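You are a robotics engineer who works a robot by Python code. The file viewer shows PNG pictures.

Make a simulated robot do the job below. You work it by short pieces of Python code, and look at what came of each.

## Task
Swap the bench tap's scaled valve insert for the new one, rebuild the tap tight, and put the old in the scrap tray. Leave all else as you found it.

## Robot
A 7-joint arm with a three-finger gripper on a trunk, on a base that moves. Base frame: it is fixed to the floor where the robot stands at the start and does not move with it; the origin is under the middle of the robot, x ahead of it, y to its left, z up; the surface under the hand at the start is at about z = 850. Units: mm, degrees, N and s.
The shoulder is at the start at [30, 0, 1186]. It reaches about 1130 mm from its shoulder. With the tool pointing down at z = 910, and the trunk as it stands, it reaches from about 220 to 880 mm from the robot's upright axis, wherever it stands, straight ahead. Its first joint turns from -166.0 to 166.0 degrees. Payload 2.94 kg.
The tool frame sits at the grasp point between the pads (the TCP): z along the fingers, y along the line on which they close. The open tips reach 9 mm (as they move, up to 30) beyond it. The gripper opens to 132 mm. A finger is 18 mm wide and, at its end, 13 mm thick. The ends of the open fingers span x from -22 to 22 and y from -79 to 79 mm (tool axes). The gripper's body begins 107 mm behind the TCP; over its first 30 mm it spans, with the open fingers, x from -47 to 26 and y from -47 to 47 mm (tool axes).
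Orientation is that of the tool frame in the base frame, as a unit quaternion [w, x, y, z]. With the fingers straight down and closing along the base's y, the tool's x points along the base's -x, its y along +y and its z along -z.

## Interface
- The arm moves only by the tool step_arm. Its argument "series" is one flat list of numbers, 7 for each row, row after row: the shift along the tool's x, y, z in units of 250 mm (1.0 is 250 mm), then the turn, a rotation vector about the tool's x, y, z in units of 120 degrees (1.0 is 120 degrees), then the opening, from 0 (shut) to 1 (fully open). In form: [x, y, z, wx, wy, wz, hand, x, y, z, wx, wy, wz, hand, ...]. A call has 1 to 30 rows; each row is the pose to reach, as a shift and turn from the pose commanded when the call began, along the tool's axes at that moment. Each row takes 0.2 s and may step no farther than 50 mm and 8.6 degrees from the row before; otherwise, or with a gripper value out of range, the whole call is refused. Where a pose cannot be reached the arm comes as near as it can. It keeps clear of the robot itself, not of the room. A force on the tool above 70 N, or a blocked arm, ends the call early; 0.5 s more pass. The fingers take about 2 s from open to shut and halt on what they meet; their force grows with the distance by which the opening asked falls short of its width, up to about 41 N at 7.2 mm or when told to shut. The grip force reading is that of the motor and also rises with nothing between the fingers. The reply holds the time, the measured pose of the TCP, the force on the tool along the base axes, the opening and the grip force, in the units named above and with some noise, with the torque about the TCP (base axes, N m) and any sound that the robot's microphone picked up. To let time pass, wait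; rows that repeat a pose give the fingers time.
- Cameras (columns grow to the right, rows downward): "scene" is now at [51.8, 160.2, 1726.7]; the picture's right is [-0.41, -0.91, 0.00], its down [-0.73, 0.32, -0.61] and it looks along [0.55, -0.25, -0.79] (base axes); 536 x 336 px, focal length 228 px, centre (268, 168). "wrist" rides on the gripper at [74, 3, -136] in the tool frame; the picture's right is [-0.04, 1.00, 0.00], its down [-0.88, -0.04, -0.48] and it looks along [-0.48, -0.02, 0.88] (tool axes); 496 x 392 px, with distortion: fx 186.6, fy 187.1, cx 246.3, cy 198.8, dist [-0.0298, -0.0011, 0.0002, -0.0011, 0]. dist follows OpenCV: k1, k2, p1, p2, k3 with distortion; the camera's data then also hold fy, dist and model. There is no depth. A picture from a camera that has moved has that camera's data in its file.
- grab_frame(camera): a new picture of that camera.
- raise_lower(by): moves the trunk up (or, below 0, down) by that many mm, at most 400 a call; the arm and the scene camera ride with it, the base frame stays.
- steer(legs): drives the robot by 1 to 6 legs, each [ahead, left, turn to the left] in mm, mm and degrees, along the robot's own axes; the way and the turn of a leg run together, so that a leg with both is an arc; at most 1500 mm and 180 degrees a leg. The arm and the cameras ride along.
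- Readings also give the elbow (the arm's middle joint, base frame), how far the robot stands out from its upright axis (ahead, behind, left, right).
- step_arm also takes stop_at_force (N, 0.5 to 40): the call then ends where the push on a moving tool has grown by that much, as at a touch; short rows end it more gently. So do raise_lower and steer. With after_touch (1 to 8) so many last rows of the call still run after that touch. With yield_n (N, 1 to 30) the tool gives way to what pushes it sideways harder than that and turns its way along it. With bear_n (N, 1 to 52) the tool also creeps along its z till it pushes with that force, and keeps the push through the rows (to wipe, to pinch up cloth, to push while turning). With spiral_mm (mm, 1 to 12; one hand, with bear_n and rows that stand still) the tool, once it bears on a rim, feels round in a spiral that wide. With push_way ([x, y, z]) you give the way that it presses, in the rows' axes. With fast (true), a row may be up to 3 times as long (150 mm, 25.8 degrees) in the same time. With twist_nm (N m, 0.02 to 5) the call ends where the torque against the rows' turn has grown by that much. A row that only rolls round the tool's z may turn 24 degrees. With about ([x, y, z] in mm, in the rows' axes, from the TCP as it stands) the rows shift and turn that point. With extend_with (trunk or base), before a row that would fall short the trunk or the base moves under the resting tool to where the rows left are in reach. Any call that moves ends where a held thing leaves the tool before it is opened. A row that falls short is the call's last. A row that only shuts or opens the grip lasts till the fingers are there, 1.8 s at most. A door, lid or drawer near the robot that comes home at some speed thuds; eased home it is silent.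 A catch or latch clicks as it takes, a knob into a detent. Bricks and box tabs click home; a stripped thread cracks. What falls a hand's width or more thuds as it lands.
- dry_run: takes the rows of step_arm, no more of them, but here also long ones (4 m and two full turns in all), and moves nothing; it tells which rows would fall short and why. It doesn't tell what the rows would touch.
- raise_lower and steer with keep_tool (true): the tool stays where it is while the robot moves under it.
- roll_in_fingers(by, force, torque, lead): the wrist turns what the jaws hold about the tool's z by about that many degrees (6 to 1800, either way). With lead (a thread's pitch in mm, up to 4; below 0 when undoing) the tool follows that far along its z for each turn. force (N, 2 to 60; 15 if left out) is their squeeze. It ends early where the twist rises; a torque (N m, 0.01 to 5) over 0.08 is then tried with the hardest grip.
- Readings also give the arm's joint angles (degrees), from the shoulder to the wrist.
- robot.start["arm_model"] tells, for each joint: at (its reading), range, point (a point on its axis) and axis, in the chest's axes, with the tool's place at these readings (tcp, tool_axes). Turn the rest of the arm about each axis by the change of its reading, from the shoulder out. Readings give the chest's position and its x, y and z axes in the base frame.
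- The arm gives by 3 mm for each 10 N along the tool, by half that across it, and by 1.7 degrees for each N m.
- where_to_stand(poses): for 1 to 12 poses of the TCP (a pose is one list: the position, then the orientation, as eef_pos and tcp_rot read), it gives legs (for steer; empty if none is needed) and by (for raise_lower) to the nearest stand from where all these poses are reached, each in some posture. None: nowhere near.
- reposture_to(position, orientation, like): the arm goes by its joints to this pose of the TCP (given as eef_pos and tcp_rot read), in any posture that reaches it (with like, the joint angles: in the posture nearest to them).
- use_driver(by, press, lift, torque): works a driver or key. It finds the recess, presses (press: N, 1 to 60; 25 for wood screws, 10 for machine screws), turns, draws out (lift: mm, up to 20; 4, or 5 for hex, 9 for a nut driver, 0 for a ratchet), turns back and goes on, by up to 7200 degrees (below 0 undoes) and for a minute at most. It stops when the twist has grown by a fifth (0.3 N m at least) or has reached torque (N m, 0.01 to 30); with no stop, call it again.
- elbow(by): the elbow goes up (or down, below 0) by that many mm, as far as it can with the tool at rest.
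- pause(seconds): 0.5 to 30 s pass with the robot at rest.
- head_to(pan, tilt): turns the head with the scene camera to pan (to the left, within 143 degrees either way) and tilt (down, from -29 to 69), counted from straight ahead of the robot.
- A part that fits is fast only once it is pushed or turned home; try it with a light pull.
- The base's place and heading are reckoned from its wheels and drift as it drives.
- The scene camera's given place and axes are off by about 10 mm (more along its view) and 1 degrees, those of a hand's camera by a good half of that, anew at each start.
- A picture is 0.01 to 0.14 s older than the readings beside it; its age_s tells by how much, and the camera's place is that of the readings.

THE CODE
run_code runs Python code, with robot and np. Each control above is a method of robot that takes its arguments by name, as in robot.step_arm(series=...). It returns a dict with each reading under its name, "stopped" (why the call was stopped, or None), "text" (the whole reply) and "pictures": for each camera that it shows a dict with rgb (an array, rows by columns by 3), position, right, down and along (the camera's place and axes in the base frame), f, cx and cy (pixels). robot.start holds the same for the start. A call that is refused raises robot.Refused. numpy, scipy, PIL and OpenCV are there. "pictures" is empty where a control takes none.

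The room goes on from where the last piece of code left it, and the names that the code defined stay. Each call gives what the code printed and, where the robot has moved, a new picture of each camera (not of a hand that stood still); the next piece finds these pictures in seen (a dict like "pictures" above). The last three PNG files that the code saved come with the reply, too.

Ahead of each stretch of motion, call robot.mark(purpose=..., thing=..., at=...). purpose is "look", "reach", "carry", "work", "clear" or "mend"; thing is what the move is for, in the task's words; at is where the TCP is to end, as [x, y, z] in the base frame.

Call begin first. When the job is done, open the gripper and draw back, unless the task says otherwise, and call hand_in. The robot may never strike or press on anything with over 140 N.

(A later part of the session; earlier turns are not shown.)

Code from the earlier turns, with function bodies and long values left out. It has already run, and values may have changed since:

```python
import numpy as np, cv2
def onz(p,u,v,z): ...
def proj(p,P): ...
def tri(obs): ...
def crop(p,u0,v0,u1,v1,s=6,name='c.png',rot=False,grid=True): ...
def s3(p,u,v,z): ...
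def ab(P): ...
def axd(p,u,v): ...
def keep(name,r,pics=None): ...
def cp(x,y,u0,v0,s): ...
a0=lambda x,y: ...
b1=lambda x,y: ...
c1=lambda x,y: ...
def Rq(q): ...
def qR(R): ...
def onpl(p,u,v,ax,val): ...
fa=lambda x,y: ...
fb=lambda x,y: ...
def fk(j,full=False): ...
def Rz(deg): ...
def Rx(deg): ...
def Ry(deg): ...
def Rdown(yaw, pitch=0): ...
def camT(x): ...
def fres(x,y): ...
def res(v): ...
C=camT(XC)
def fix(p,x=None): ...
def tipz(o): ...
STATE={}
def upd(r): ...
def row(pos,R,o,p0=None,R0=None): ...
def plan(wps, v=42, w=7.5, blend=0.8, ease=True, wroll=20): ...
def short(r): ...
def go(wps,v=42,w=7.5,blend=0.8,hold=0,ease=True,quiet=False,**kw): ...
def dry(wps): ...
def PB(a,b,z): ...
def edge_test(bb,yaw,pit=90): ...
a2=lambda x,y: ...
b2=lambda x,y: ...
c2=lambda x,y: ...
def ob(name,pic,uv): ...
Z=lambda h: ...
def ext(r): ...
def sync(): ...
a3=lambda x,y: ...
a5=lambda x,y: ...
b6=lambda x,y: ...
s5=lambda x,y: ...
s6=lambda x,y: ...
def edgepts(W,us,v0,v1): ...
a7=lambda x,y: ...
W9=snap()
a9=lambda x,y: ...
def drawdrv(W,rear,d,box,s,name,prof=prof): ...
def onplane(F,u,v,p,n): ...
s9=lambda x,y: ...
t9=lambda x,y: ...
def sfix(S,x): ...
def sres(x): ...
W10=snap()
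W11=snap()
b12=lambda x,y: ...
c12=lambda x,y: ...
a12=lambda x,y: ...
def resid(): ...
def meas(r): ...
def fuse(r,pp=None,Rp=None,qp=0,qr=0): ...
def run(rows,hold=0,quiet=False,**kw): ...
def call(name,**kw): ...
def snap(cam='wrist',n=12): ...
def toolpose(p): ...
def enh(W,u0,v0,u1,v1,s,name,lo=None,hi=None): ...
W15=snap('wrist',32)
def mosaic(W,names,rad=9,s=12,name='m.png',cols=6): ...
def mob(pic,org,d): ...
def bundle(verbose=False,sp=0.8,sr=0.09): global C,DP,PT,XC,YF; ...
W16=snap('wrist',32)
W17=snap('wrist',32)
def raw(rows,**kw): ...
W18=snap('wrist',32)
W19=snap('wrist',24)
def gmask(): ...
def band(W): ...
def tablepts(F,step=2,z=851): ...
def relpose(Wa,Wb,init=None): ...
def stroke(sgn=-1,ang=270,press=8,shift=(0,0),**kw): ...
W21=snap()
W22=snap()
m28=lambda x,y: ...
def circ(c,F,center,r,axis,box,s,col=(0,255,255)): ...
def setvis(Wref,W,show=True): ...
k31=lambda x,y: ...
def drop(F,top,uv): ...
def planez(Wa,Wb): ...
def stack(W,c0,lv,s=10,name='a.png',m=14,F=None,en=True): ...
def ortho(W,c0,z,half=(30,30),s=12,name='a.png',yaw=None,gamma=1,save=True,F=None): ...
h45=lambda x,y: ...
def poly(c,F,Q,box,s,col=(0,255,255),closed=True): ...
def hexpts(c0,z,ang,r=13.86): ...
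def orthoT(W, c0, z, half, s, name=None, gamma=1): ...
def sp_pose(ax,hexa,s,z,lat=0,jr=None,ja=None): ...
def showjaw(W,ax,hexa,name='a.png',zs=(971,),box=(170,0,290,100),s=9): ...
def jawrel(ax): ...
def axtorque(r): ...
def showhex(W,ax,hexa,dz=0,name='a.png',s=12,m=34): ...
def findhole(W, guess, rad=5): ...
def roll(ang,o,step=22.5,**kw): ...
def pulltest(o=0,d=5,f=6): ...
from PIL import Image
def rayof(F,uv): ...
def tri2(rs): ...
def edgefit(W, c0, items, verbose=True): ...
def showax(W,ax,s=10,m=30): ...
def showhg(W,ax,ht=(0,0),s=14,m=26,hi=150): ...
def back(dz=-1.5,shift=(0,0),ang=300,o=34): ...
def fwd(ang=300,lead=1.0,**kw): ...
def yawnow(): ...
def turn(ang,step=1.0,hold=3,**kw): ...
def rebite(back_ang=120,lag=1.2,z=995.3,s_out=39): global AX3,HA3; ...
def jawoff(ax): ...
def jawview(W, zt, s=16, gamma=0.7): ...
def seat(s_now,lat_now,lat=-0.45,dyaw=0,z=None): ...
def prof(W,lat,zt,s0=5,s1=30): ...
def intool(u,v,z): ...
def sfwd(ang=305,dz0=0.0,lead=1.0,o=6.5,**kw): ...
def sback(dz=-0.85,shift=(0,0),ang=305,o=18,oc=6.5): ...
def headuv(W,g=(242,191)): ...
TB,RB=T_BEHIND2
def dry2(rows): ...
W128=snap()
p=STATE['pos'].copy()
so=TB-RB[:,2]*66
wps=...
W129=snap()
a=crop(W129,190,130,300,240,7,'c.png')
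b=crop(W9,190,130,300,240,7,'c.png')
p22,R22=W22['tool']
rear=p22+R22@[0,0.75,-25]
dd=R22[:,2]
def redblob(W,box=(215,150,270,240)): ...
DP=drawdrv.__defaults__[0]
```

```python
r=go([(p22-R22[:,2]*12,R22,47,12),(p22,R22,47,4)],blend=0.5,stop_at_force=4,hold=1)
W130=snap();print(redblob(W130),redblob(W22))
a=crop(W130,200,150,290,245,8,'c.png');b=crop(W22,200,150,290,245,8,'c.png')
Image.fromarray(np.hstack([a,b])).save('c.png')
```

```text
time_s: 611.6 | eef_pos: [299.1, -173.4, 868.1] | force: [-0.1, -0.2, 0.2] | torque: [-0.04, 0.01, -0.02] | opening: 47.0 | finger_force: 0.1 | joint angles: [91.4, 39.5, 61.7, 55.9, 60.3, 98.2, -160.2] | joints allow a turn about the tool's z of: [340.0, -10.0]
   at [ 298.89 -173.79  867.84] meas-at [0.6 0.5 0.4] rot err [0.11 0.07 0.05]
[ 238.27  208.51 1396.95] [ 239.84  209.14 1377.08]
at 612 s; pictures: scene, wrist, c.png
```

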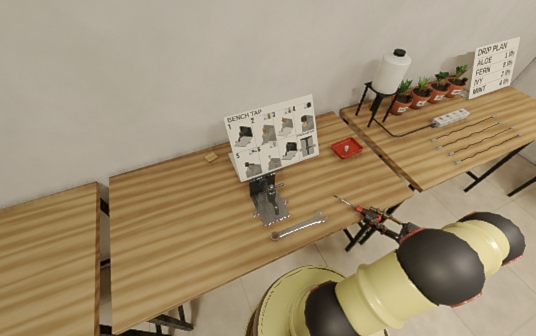

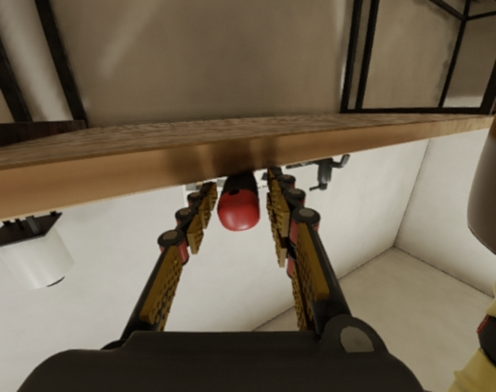

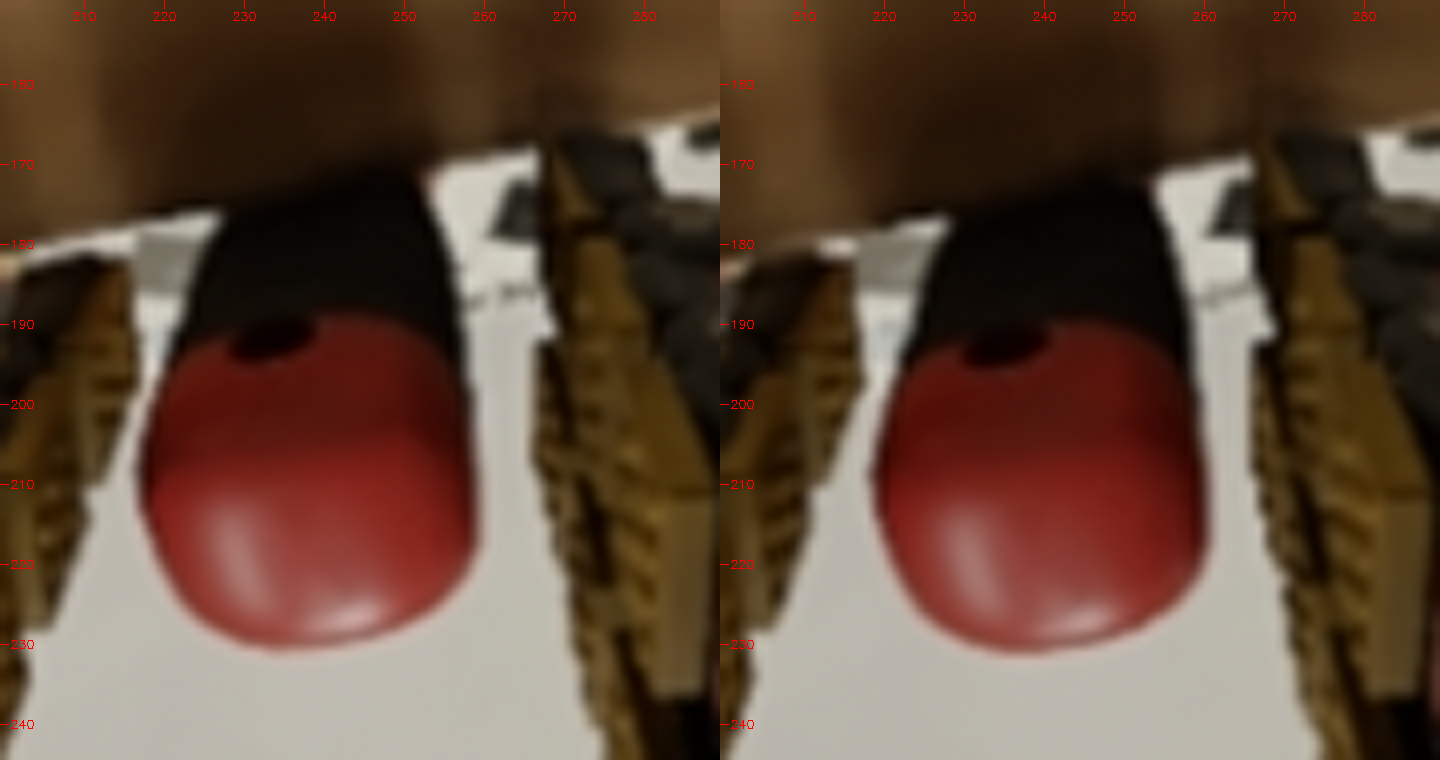

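```python
r=raw([[0.7,-1.0,-0.2,0,0,0,47],[0.7,-1.0,-0.2,0,0,0,0],[0.7,-1.0,-0.2,0,0,0,0]])
W131=snap();print(redblob(W131),redblob(W21),redblob(W11))
T_BEHIND3=(STATE['pos'].copy(),STATE['R'].copy())
p,R=T_BEHIND3
R125=Rdown(122);hov=np.array([635.0,86.0,1200.])
wps=[(p+Z(25),R,0,10),(p+Z(110),Rdown(5,80),0,30),(PB(420,110,1170),Rdown(0,45),0),(PB(520,270,1235),Rdown(45,8),0),(hov+Z(28),Rdown(100),0),(hov,R125,0,10)]
rows=plan(wps,w=8.0);print(len(rows));dry2(rows[1::2]+rows[-1:])
for a in rows[::2]: print(ab(a[0]+a[1][:,2]*177).round(0),end=' ')
```

```text
time_s: 613.1 | eef_pos: [298.1, -173.6, 865.6] | force: [0.4, 0.6, -0.3] | mean force: [0.55, -0.38, 0.37] | torque: [-0.06, 0.03, 0.02] | opening: 33.1 | finger_force: 41.0 | joint angles: [91.4, 39.9, 61.6, 55.6, 60.2, 98.3, -160.3] | joints allow a turn about the tool's z of: [340.0, -10.0]
   at [ 298.3 -173.8  865.3] yaw 6.8 lean [56.76  7.05]
[ 239.34  210.41 1467.81] [ 239.39  209.32 1495.12] [ 239.4   210.32 1464.13]
31
every row is in reach
[495.  45. 858.] [495.  45. 877.] [496.  42. 915.] [503.  53. 954.] [520.  92. 983.] [ 530.  128. 1015.] [ 535.  167. 1043.] [ 534.  212. 1043.] [ 532.  250. 1046.] [ 530.  279. 1053.] [ 531.  298. 1059.] [ 535.  308. 1056.] [ 542.  317. 1053.] [ 549.  326. 1050.] [ 551.  327. 1035.] [ 551.  327. 1023.]
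at 613 s; pictures: scene, wrist
```

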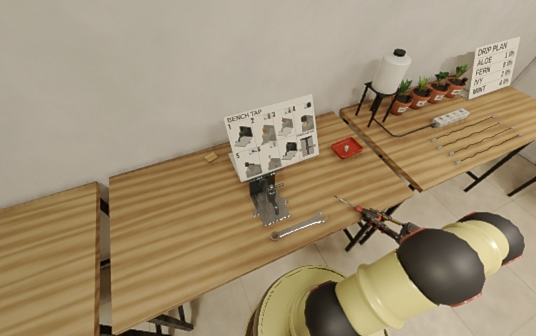

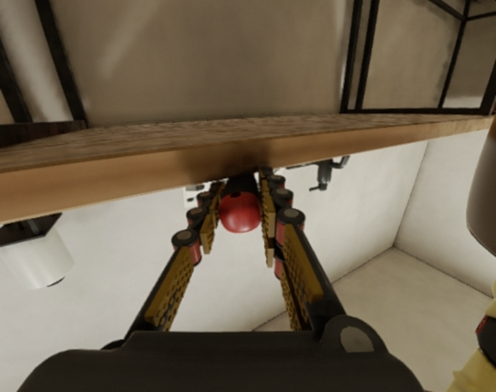

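```python
robot.mark(purpose='carry',thing='screwdriver',at=[635,86,1189])
r=go(wps,w=8.0,hold=2)
W132=snap()
ims=[enh(W,225,128,265,178,11,'c.png',lo=0,hi=220) for W in (W132,W15,W16,W17)]
Image.fromarray(np.hstack(ims)).save('c.png')
```

```text
time_s: 616.2 | eef_pos: [409.9, -80.0, 1143.2] | force: [0.3, -0.1, -1.6] | torque: [0.01, 0.0, 0.03] | opening: 33.1 | finger_force: 40.4 | joint angles: [74.9, -27.2, 53.8, 101.5, 52.6, 71.3, -124.8] | joints allow a turn about the tool's z of: [300.0, -20.0] | stops so far: 1 | stopped in row 14: the arm was blocked (arm near the robot's body); the commanded pose is now the measured one
   at [ 410.66  -79.92 1142.75] meas-at [0. 0. 0.] rot err [ 51.62 -29.16 112.27]
at 616 s; pictures: scene, wrist, c.png
```

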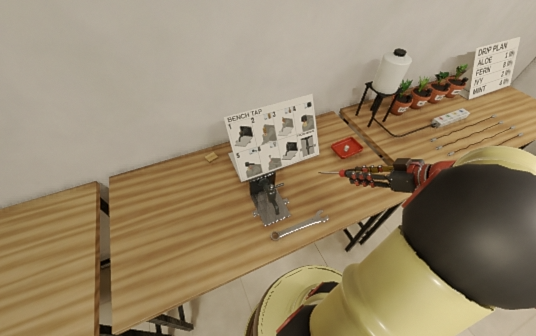

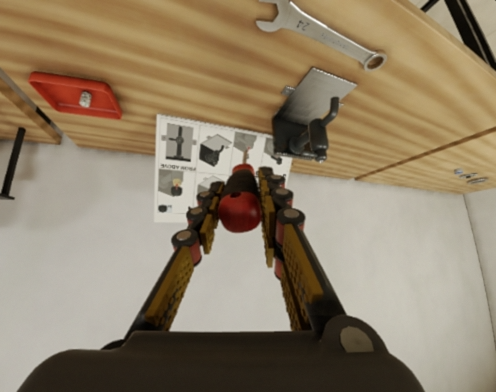

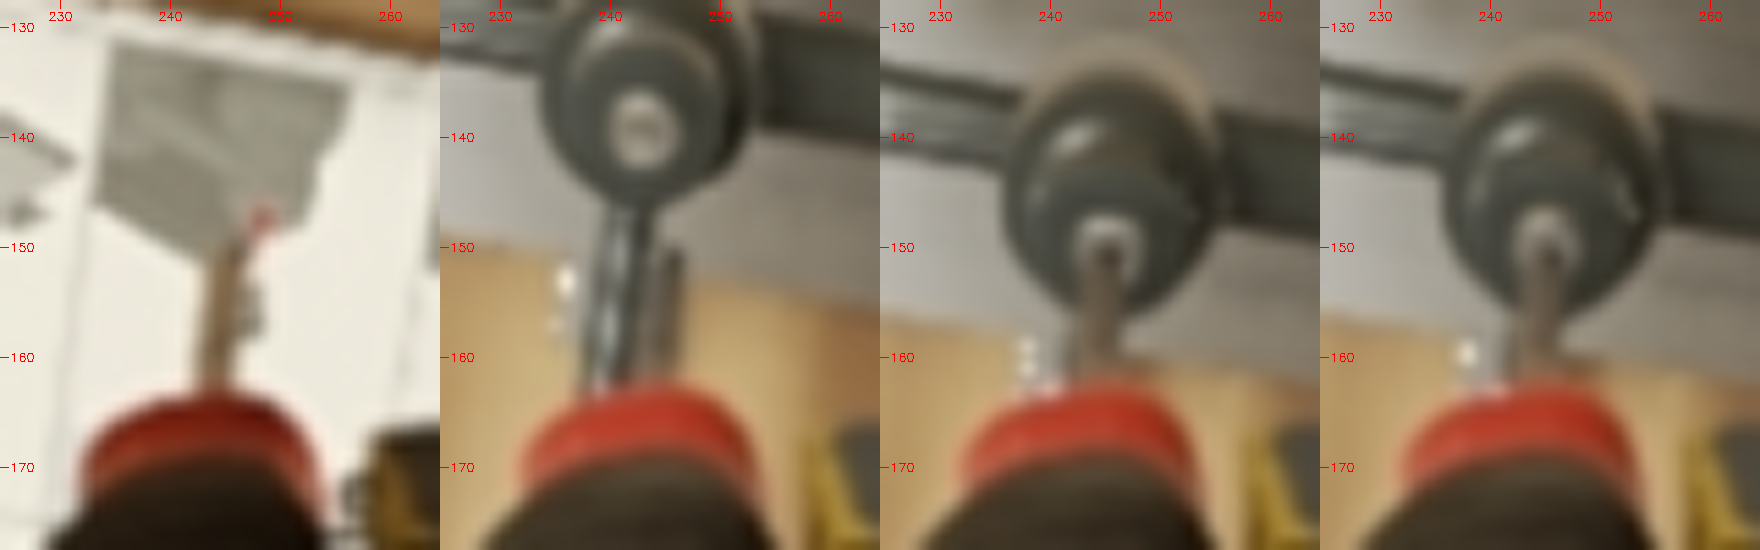

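```python
print(r['text'])
p,R=STATE['pos'].copy(),STATE['R'].copy();print(ab(p),np.degrees(np.arccos(-R[2,2])))
wps=[(np.array([480,-70,1150.]),Rdown(-5,35),0,25),(np.array([575,-5,1200.]),Rdown(15,8),0,30),(hov+np.array([-12,-15,30]),Rdown(70),0,30),(hov+Z(18),Rdown(110),0),(hov,R125,0,10)]
rows=plan(wps,w=7.5);print(len(rows));dry2(rows)
for a in rows[::2]: print(ab(a[0]+a[1][:,2]*177).round(0),end=' ')
```

```text
time_s: 616.2
eef_pos: [409.9, -80.0, 1143.2]
tcp_rot: [0.418, -0.007, 0.908, 0.004]
force: [0.3, -0.1, -1.6]
torque: [0.01, 0.0, 0.03]
opening: 33.1
finger_force: 40.4
joint angles: [74.9, -27.2, 53.8, 101.5, 52.6, 71.3, -124.8]
elbow: [251.2, 268.8, 1539.4]
joints allow a turn about the tool's z of: [300.0, -20.0]
trunk travel left (down, up): [-226.0, 314.0]
robot x, y, heading: [228.9, 314.9, -21.9]
stands out: [357.0, 292.0, 270.0, 437.0]
chest position: [226.2, 310.6, 1161.3]
chest axes: [[0.9268, -0.3755, -0.0013], [0.3755, 0.9268, 0.0029], [0.0001, -0.0032, 1.0]]
head pan, tilt: [-23.9, 52.4]
stops so far: 1
stopped in row 14: the arm was blocked (arm near the robot's body); the commanded pose is now the measured one
[ 409.25   86.89 1142.75] 49.39667558052009
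24
every row is in reach
[ 536.  143. 1025.] [ 559.  151. 1010.] [ 562.  181. 1007.] [ 555.  216. 1016.] [ 550.  243. 1027.] [ 547.  264. 1035.] [ 546.  283. 1042.] [ 545.  301. 1050.] [ 547.  313. 1050.] [ 549.  319. 1046.] [ 551.  326. 1041.] [ 551.  327. 1026.]
at 616 s; pictures: scene, wrist
```

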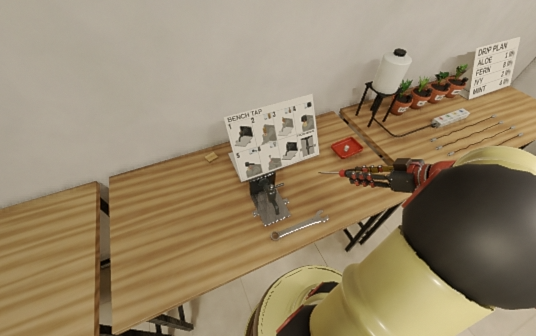

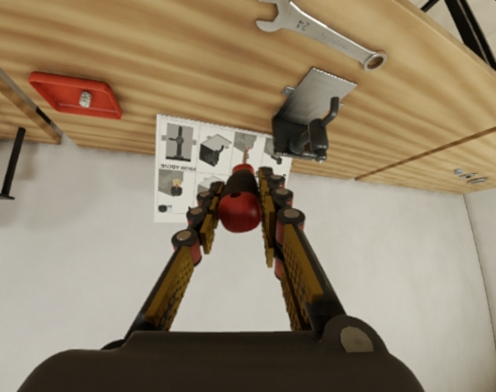

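```python
robot.mark(purpose='carry',thing='screwdriver',at=[635,86,1189])
r=go(wps,w=7.5,hold=2)
W132=snap()
ims=[enh(W,225,128,265,178,11,'c.png',lo=0,hi=220) for W in (W132,W15,W16,W17)]
Image.fromarray(np.hstack(ims)).save('c.png')
```

```text
time_s: 617.2 | eef_pos: [424.3, -77.7, 1145.1] | force: [0.3, -0.2, -1.2] | torque: [0.0, 0.04, 0.03] | opening: 33.1 | finger_force: 41.7 | joint angles: [71.5, -28.6, 52.7, 102.7, 51.4, 67.7, -120.0] | joints allow a turn about the tool's z of: [300.0, -10.0] | stops so far: 2 | stopped in row 3: the arm was blocked (arm near the robot's body); the commanded pose is now the measured one
   at [ 424.79  -76.78 1144.54] meas-at [0. 0. 0.] rot err [ 48.97 -27.05 114.62]
at 617 s; pictures: scene, wrist, c.png
```

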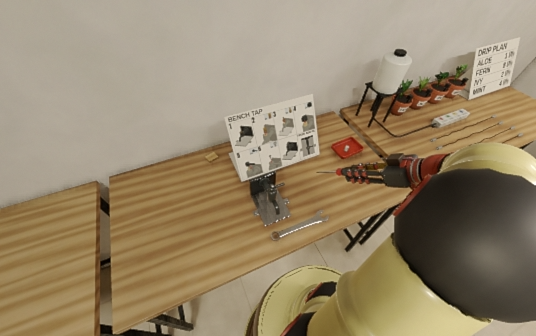

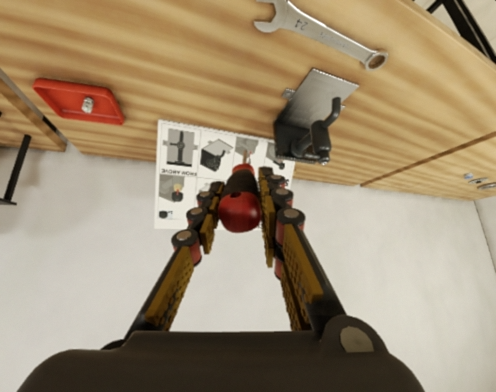

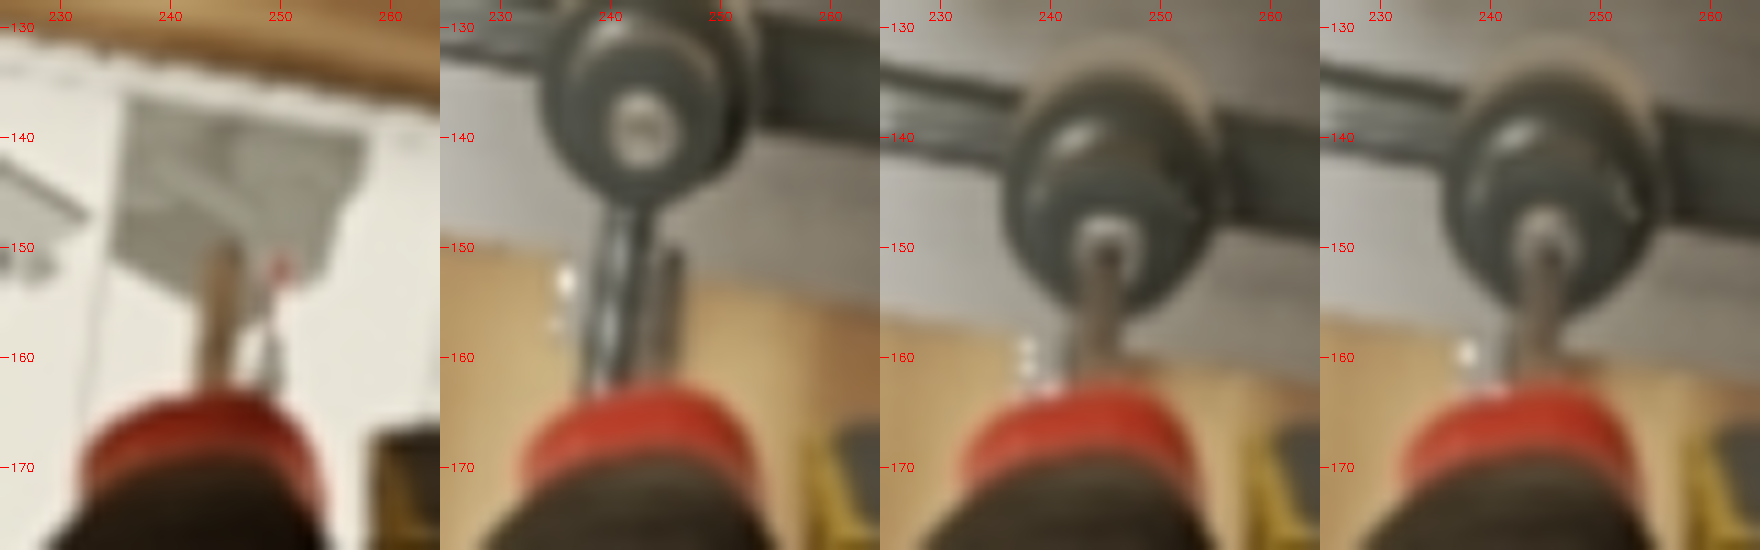

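```python
print(r['text'])
AM=robot.start['arm_model'];print(AM)
print({k:v for k,v in robot.start.items() if k not in('arm_model','pictures','text')})
S=robot.grab_frame(camera='scene');print({k:v for k,v in S['pictures']['scene'].items() if k!='rgb'})
```

```text
time_s: 617.2
eef_pos: [424.3, -77.7, 1145.1]
tcp_rot: [0.393, 0.004, 0.92, 0.0]
force: [0.3, -0.2, -1.2]
torque: [0.0, 0.04, 0.03]
opening: 33.1
finger_force: 41.7
joint angles: [71.5, -28.6, 52.7, 102.7, 51.4, 67.7, -120.0]
elbow: [252.1, 283.0, 1543.6]
joints allow a turn about the tool's z of: [300.0, -10.0]
trunk travel left (down, up): [-225.0, 315.0]
robot x, y, heading: [229.0, 314.9, -21.9]
stands out: [368.0, 292.0, 271.0, 419.0]
chest position: [227.1, 313.1, 1161.7]
chest axes: [[0.9268, -0.3755, -0.0009], [0.3755, 0.9268, 0.0013], [0.0004, -0.0016, 1.0]]
head pan, tilt: [-23.9, 52.4]
stops so far: 2
stopped in row 3: the arm was blocked (arm near the robot's body); the commanded pose is now the measured one
{'at': [-30.82, -3.34, 18.66, 103.54, 0.01, 61.01, 30.82], 'range': [[-164.0, 164.0], [-84.0, 118.0], [-26.0, 95.0], [2.0, 147.0], [-164.0, 164.0], [-115.0, 115.0], [-172.0, 172.0]], 'point': [[27.0, -2.4, -176.8], [26.5, -2.8, 1.1], [14.6, -10.0, 224.3], [99.2, 40.3, 429.4], [215.8, 109.9, 402.5], [427.4, 236.2, 268.0], [427.7, 236.4, 198.0]], 'axis': [[0.003, 0.0024, -1.0], [-0.5123, 0.8588, 0.0005], [-0.5123, 0.8588, 0.0005], [-0.5123, 0.8588, 0.0005], [0.7536, 0.4499, -0.4792], [-0.5123, 0.8588, 0.0007], [0.005, 0.0037, -1.0]], 'slides': [False, False, False, False, False, False, False], 'tcp': [428.7, 237.2, 0.0], 'tool_axes': [[-1.0, 0.0, -0.005], [0.0, 1.0, 0.0037], [0.005, 0.0037, -1.0]]}
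{'stopped': None, 'time_s': 0.0, 'eef_pos': [435.9, 243.1, 1179.9], 'tcp_rot': [-0.001, 0.0, 1.0, -0.001], 'force': [-0.2, -0.5, -0.6], 'torque': [0.01, 0.02, 0.0], 'opening': 132.0, 'finger_force': 0.0, 'joint angles': [-30.8, -3.3, 18.7, 103.5, 0.0, 61.0, 30.8], 'elbow': [103.9, 46.6, 1613.6], 'trunk travel left (down, up)': [-250.0, 290.0], 'robot x, y, heading': [-1.4, -0.8, -0.1], 'stands out': [498.0, 270.0, 331.0, 270.0], 'chest position': [3.5, 2.1, 1185.3], 'chest axes': [[1.0, 0.0, -0.003], [0.0, 1.0, -0.0024], [0.003, 0.0024, 1.0]], 'head pan, tilt': [-23.9, 52.4]}
{'position': array([ 328.2,  439.1, 1702.5]), 'right': array([-0.72, -0.7 , -0.  ]), 'down': array([-0.55,  0.57, -0.61]), 'along': array([ 0.42, -0.44, -0.79]), 'f': 227.8, 'cx': 268.0, 'cy': 168.0, 'age_s': 0.113}
at 617 s; pictures: none, as the robot has not moved
```

```python
robot.mark(purpose='mend',thing='screwdriver',at=[635,86,1200])
p,R=STATE['pos'].copy(),STATE['R'].copy()
wps=[(p+np.array([10,-50,-8]),Rdown(0,44),0,22),(np.array([475,-175,1135.]),Rdown(0,33),0,28),(np.array([565,-120,1172.]),Rdown(15,10),0,30),(np.array([620,10,1228.]),Rdown(65),0,30),(hov+Z(22),Rdown(108),0),(hov,R125,0,10)]
rows=plan(wps,w=7.5);print(len(rows));dry2(rows[:30])
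for a in rows[::2]:
    w_=a[0]-268*a[1][:,2];d=w_[:2]-[254,304];print(ab(a[0]+a[1][:,2]*177).round(0),int(np.hypot(*d)),int(-np.degrees(np.arctan2(d[1],d[0]))-21.9),end=' | ')
r=go(wps,w=7.5,hold=2)
W132=snap()
ims=[enh(W,225,128,265,178,11,'c.png',lo=0,hi=220) for W in (W132,W15,W16,W17)]
Image.fromarray(np.hstack(ims)).save('c.png')
```

```text
25
every row is in reach
[ 542.  139. 1021.] 387 71 | [ 562.  105. 1010.] 426 68 | [588.  72. 991.] 471 60 | [594.  92. 988.] 488 50 | [591. 126. 996.] 505 38 | [ 584.  163. 1011.] 498 32 | [ 576.  198. 1026.] 485 26 | [ 570.  233. 1042.] 474 20 | [ 564.  263. 1050.] 464 15 | [ 559.  289. 1048.] 452 12 | [ 554.  315. 1046.] 443 9 | [ 551.  327. 1035.] 438 7 | [ 551.  327. 1023.] 438 7 | time_s: 623.3 | eef_pos: [632.9, 87.6, 1200.7] | force: [0.3, 0.1, -0.1] | mean force: [0.14, -0.31, -0.94] | torque: [0.01, -0.04, -0.05] | opening: 32.1 | finger_force: 41.4 | joint angles: [7.7, -20.1, 37.8, 92.2, 0.1, 69.8, -151.8] | joints allow a turn about the tool's z of: [320.0, -20.0] | stops so far: 2
   at [ 634.25   88.35 1199.54] meas-at [-0.   0.1 -0. ] rot err [ 0.15  0.07 -0.01]
at 623 s; pictures: scene, wrist, c.png
```

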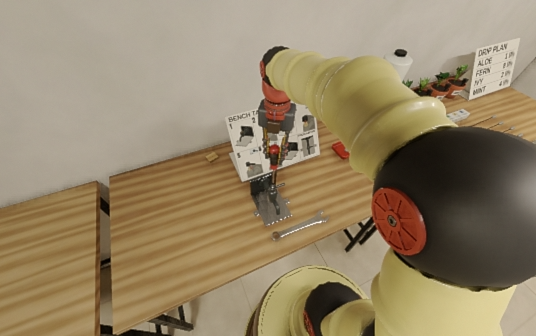

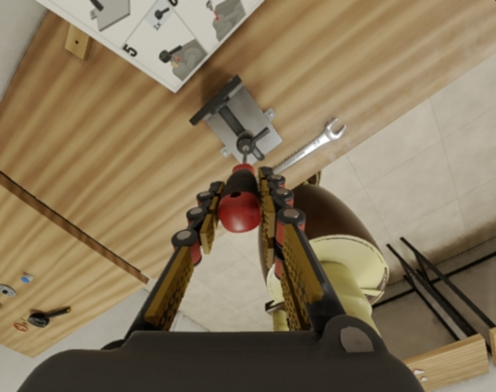

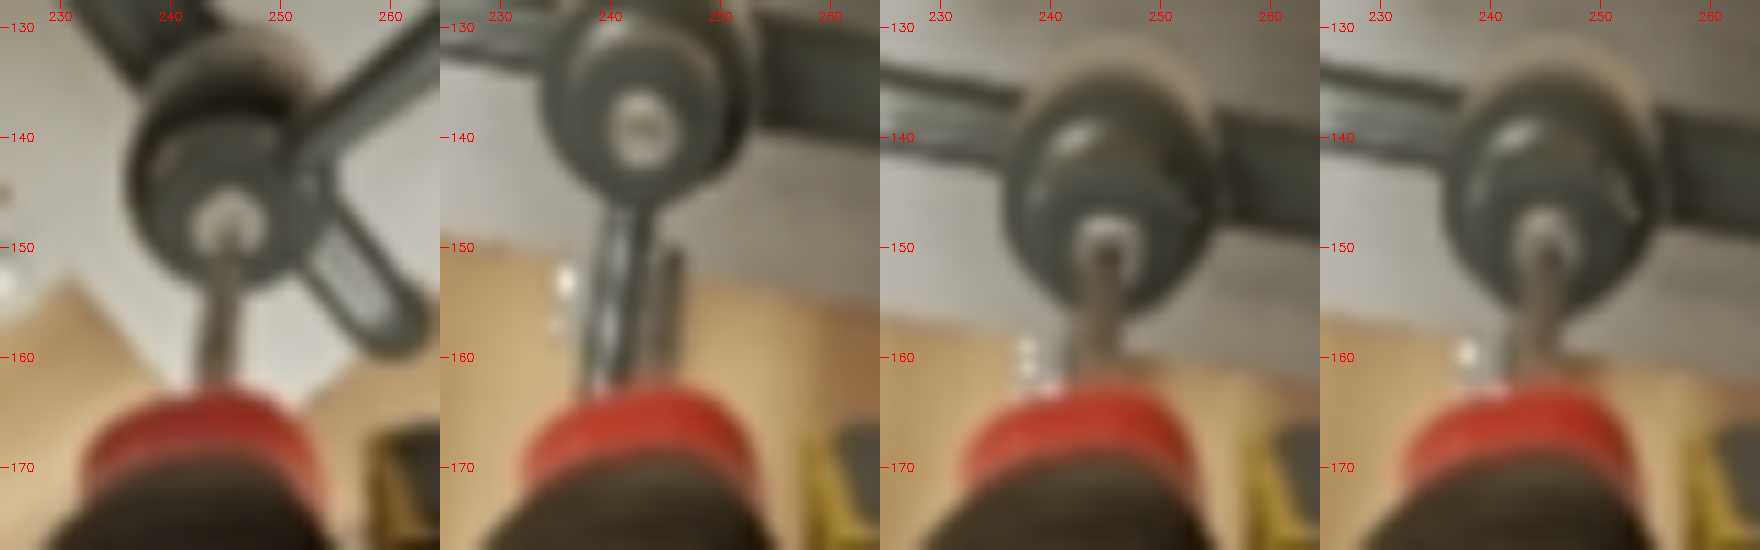

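```python
Wc=snap(n=24);Wc['f32']=(Wc['f32']*2+W132['f32'])/3
print(intool(245.3,148.0,187),intool(245.1,150.6,176.5),[proj(C,np.array([0,0.75,z])).round(2) for z in (176.5,180,187)])
ims=[enh(W,235,140,255,168,28,'c.png',lo=20,hi=190) for W in (Wc,W15,W17)]
Image.fromarray(np.hstack(ims)).save('c.png')
for W in (Wc,W15,W17,W18,W19):
    a=W['f32'];red=np.clip((a[...,0]-a[...,1]*1.4)/40,0,1)
    print('collar top v',round(170.5-red[158:171,243:247].mean(1).sum(),2),'left u',round(242.5-red[168:171,228:243].mean(0).sum(),2),'right u',round(245.5+red[166:168,246:257].mean(0).sum(),2))
```

```text
[  2.03   0.99 187.  ] [  0.16   0.76 176.5 ] [array([245.1 , 150.68]), array([245.13, 150.18]), array([245.2 , 149.19])]
collar top v 164.77 left u 236.07 right u 251.93
collar top v 163.85 left u 234.54 right u 251.95
collar top v 163.79 left u 234.6 right u 252.09
collar top v 163.96 left u 233.71 right u 252.32
collar top v 164.23 left u 234.33 right u 252.02
at 623 s; pictures: c.png
```

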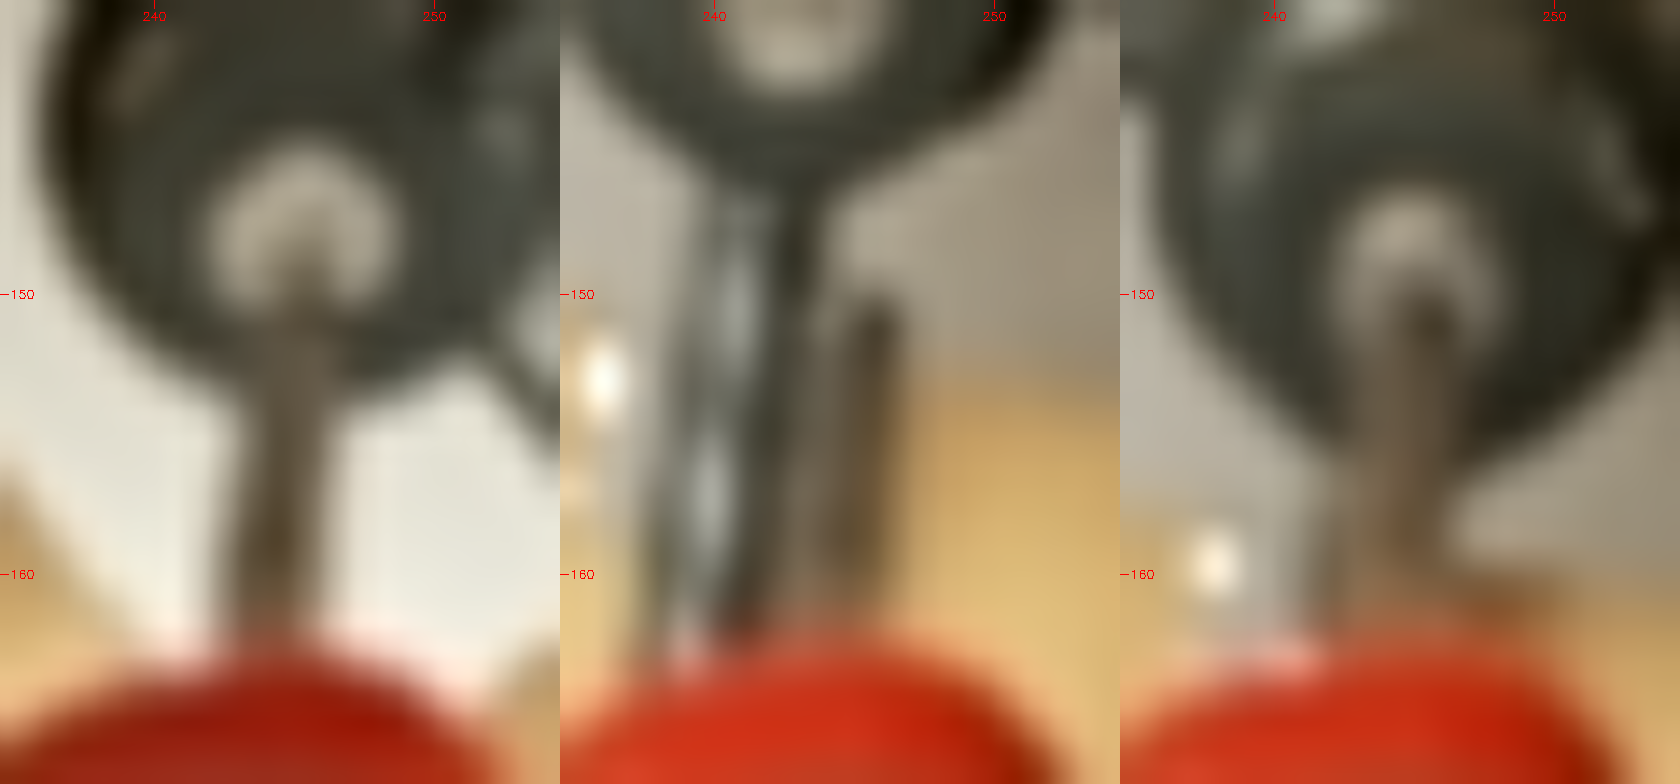

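```python
p,R=STATE['pos'].copy(),STATE['R'].copy()
HEAD=p+R@intool(245.35,147.95,p[2]-1012.7);t=HEAD-R125@np.array([0.2,0.75,176.5]);print(HEAD,t)
robot.mark(purpose='reach',thing='lever screw',at=[float(v) for v in t])
r=go([(t+Z(4.5),R125,0,2.5),(t+Z(-5),R125,0,1.2)],ease=False,blend=0,stop_at_force=3)
W133=snap(n=20)
ims=[enh(W,235,140,255,168,28,'c.png',lo=20,hi=190) for W in (W133,W16,W17)]
Image.fromarray(np.hstack(ims)).save('c.png')
```

```text
[ 635.01   86.04 1012.7 ] [ 635.54   86.61 1189.2 ]
time_s: 625.5 | eef_pos: [636.2, 85.5, 1190.8] | force: [0.1, 0.5, -1.0] | torque: [0.04, 0.0, 0.02] | opening: 32.1 | finger_force: 40.6 | joint angles: [7.8, -19.6, 38.3, 92.4, 0.1, 68.8, -151.9] | joints allow a turn about the tool's z of: [320.0, -20.0] | stops so far: 2 | stopped in row 8: the force on the tool changed by as much as was asked; the commanded pose now lies on the row's line, as far along as the tool got
   at [ 635.6    86.64 1190.56] meas-at [ 0.6 -0.7  0.1] rot err [ 0.07  0.05 -0.  ]
at 625 s; pictures: scene, wrist, c.png
```

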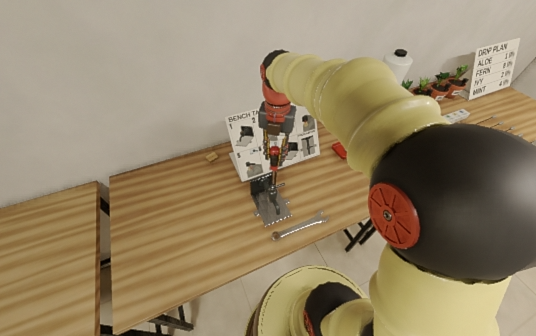

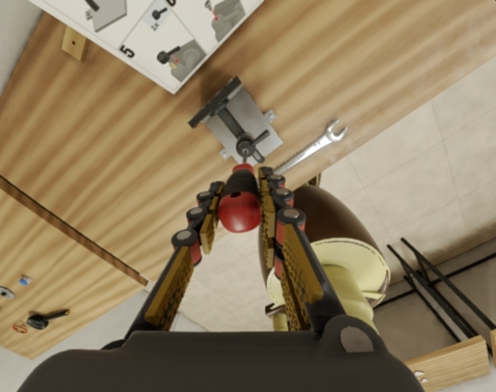

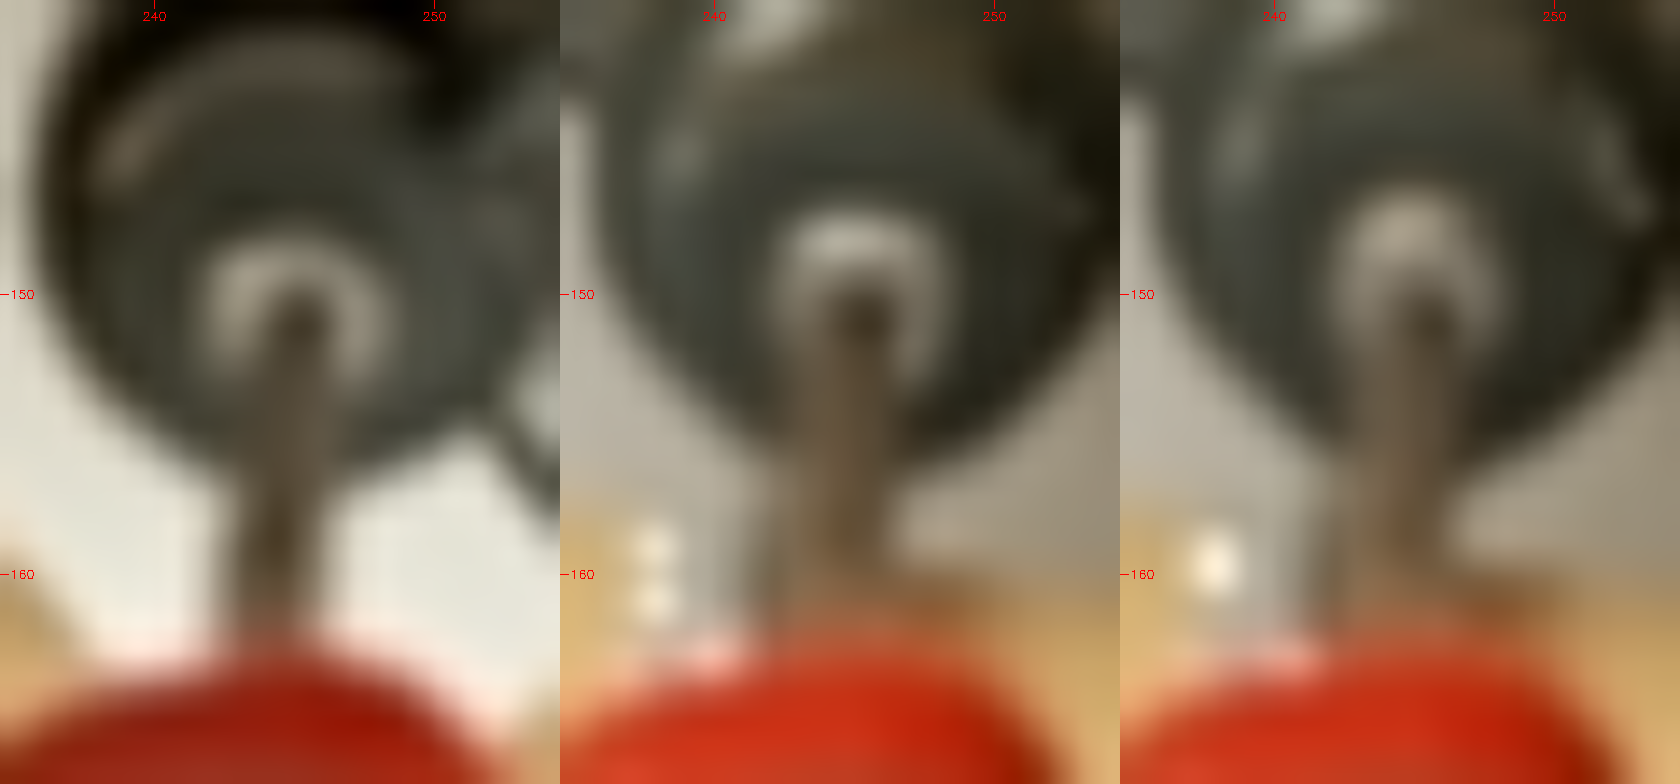

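```python
robot.mark(purpose='work',thing='lever screw',at=[635.5,86.6,1186])
def dfwd(ang=270,step=15,press=8,xy=(0,0),**kw):
    n=int(np.ceil(ang/step));return raw([[xy[0],xy[1],0,0,0,0,0]]*2+[[xy[0],xy[1],0,0,0,ang*k/n,0] for k in range(1,n+1)],bear_n=press,**kw)
r=dfwd(310,15,8,(-0.2,0.3),twist_nm=0.25)
W134=snap(n=20)
ims=[enh(W,230,135,260,170,22,'c.png',lo=20,hi=190) for W in (W134,W133)]
Image.fromarray(np.hstack(ims)).save('c.png')
```

```text
time_s: 630.5 | eef_pos: [634.8, 85.4, 1187.5] | force: [-0.2, 0.9, 7.9] | torque: [0.21, 0.07, 0.02] | opening: 32.1 | finger_force: 41.0 | joint angles: [7.9, -17.5, 35.1, 94.7, 0.2, 67.8, 157.9] | joints allow a turn about the tool's z of: [10.0, -330.0] | stops so far: 2
   at [ 635.1   87.2 1187. ] yaw 172.1 lean [-0.16  0.33]
at 631 s; pictures: scene, wrist, c.png
```

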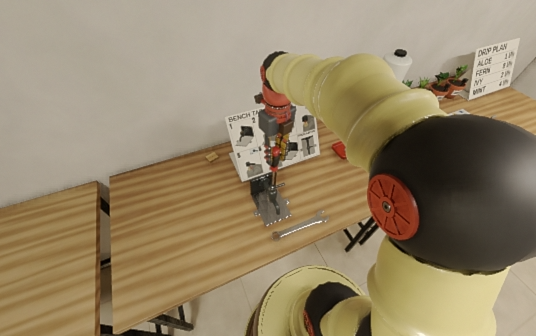

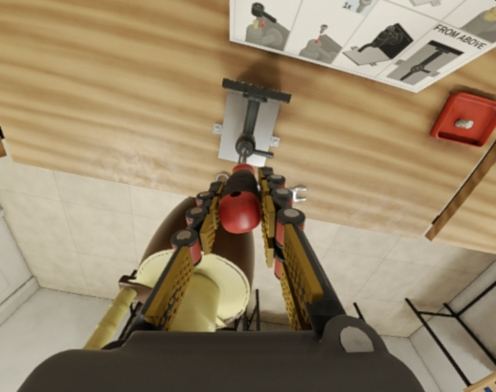

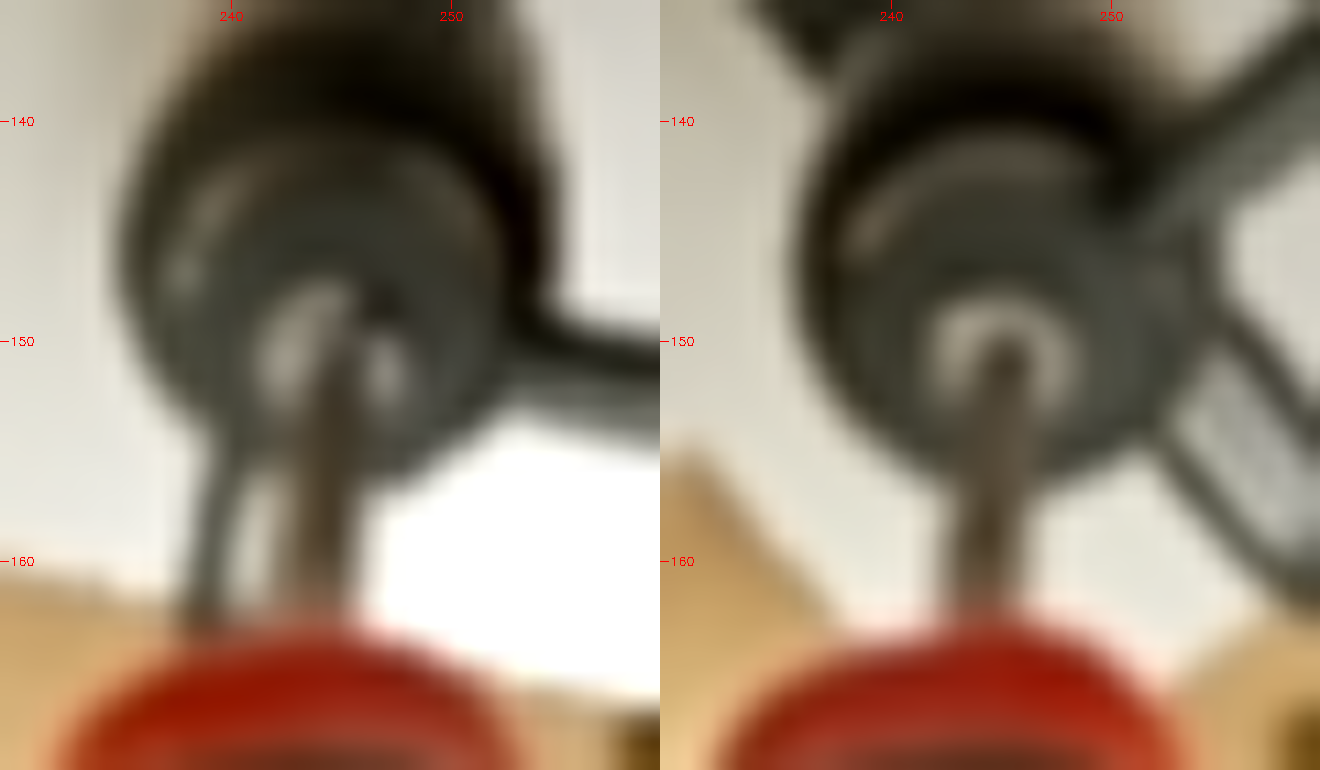

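```python
def dback(ang=270,shift=(0,0),up=7.5):
    n=int(np.ceil(ang/23));d=STATE['R'].T@np.array([shift[0],shift[1],0]);x,y=d[:2]
    return raw([[0,0,-4,0,0,0,0],[x,y,-up,0,0,0,0]]+[[x,y,-up,0,0,-ang*k/n,0] for k in range(1,n+1)]+[[x,y,-4.5,0,0,-ang,0],[x,y,-2,0,0,-ang,0]])
r=dback(270,(0,0.4))
r=dfwd(270,12,9,twist_nm=0.25)
W135=snap(n=20);print(relpose(W134,W135)[0] if not r['stopped'] else r['text'])
ims=[enh(W,230,135,260,170,22,'c.png',lo=20,hi=190) for W in (W135,W134)]
Image.fromarray(np.hstack(ims)).save('c.png')
```

```text
time_s: 634.0 | eef_pos: [635.2, 85.6, 1187.5] | force: [0.1, -0.3, 4.1] | torque: [0.02, -0.04, -0.01] | opening: 32.1 | finger_force: 40.8 | joint angles: [7.7, -16.6, 32.7, 96.6, -0.2, 67.0, -111.5] | joints allow a turn about the tool's z of: [280.0, -60.0] | stops so far: 2
   at [ 635.4   86.3 1187. ] yaw 81.8 lean [ 0.09 -0.31]
time_s: 641.6 | eef_pos: [635.5, 85.0, 1187.1] | force: [0.0, -0.1, -0.6] | torque: [0.0, -0.01, -0.02] | opening: 32.1 | finger_force: 41.3 | joint angles: [7.6, -15.2, 31.0, 97.3, -0.2, 67.4, 122.8] | joints allow a turn about the tool's z of: [50.0, -290.0] | stops so far: 2 | stopped in row 23: the torque grew by the amount asked; the commanded pose is now the measured one
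   at [ 636.    85.8 1187.1] yaw -152.4 lean [-0.66  0.12]
time_s: 641.6
eef_pos: [635.5, 85.0, 1187.1]
tcp_rot: [-0.002, 0.971, 0.238, -0.005]
force: [0.0, -0.1, -0.6]
torque: [0.0, -0.01, -0.02]
opening: 32.1
finger_force: 41.3
joint angles: [7.6, -15.2, 31.0, 97.3, -0.2, 67.4, 122.8]
elbow: [290.5, 284.6, 1580.5]
joints allow a turn about the tool's z of: [50.0, -290.0]
trunk travel left (down, up): [-225.0, 315.0]
robot x, y, heading: [229.0, 314.9, -21.9]
stands out: [541.0, 292.0, 275.0, 270.0]
chest position: [229.9, 314.7, 1160.5]
chest axes: [[0.9268, -0.3756, -0.0032], [0.3756, 0.9268, -0.0006], [0.0032, -0.0007, 1.0]]
head pan, tilt: [-23.9, 52.4]
stops so far: 2
stopped in row 23: the torque grew by the amount asked; the commanded pose is now the measured one
at 642 s; pictures: scene, wrist, c.png
```

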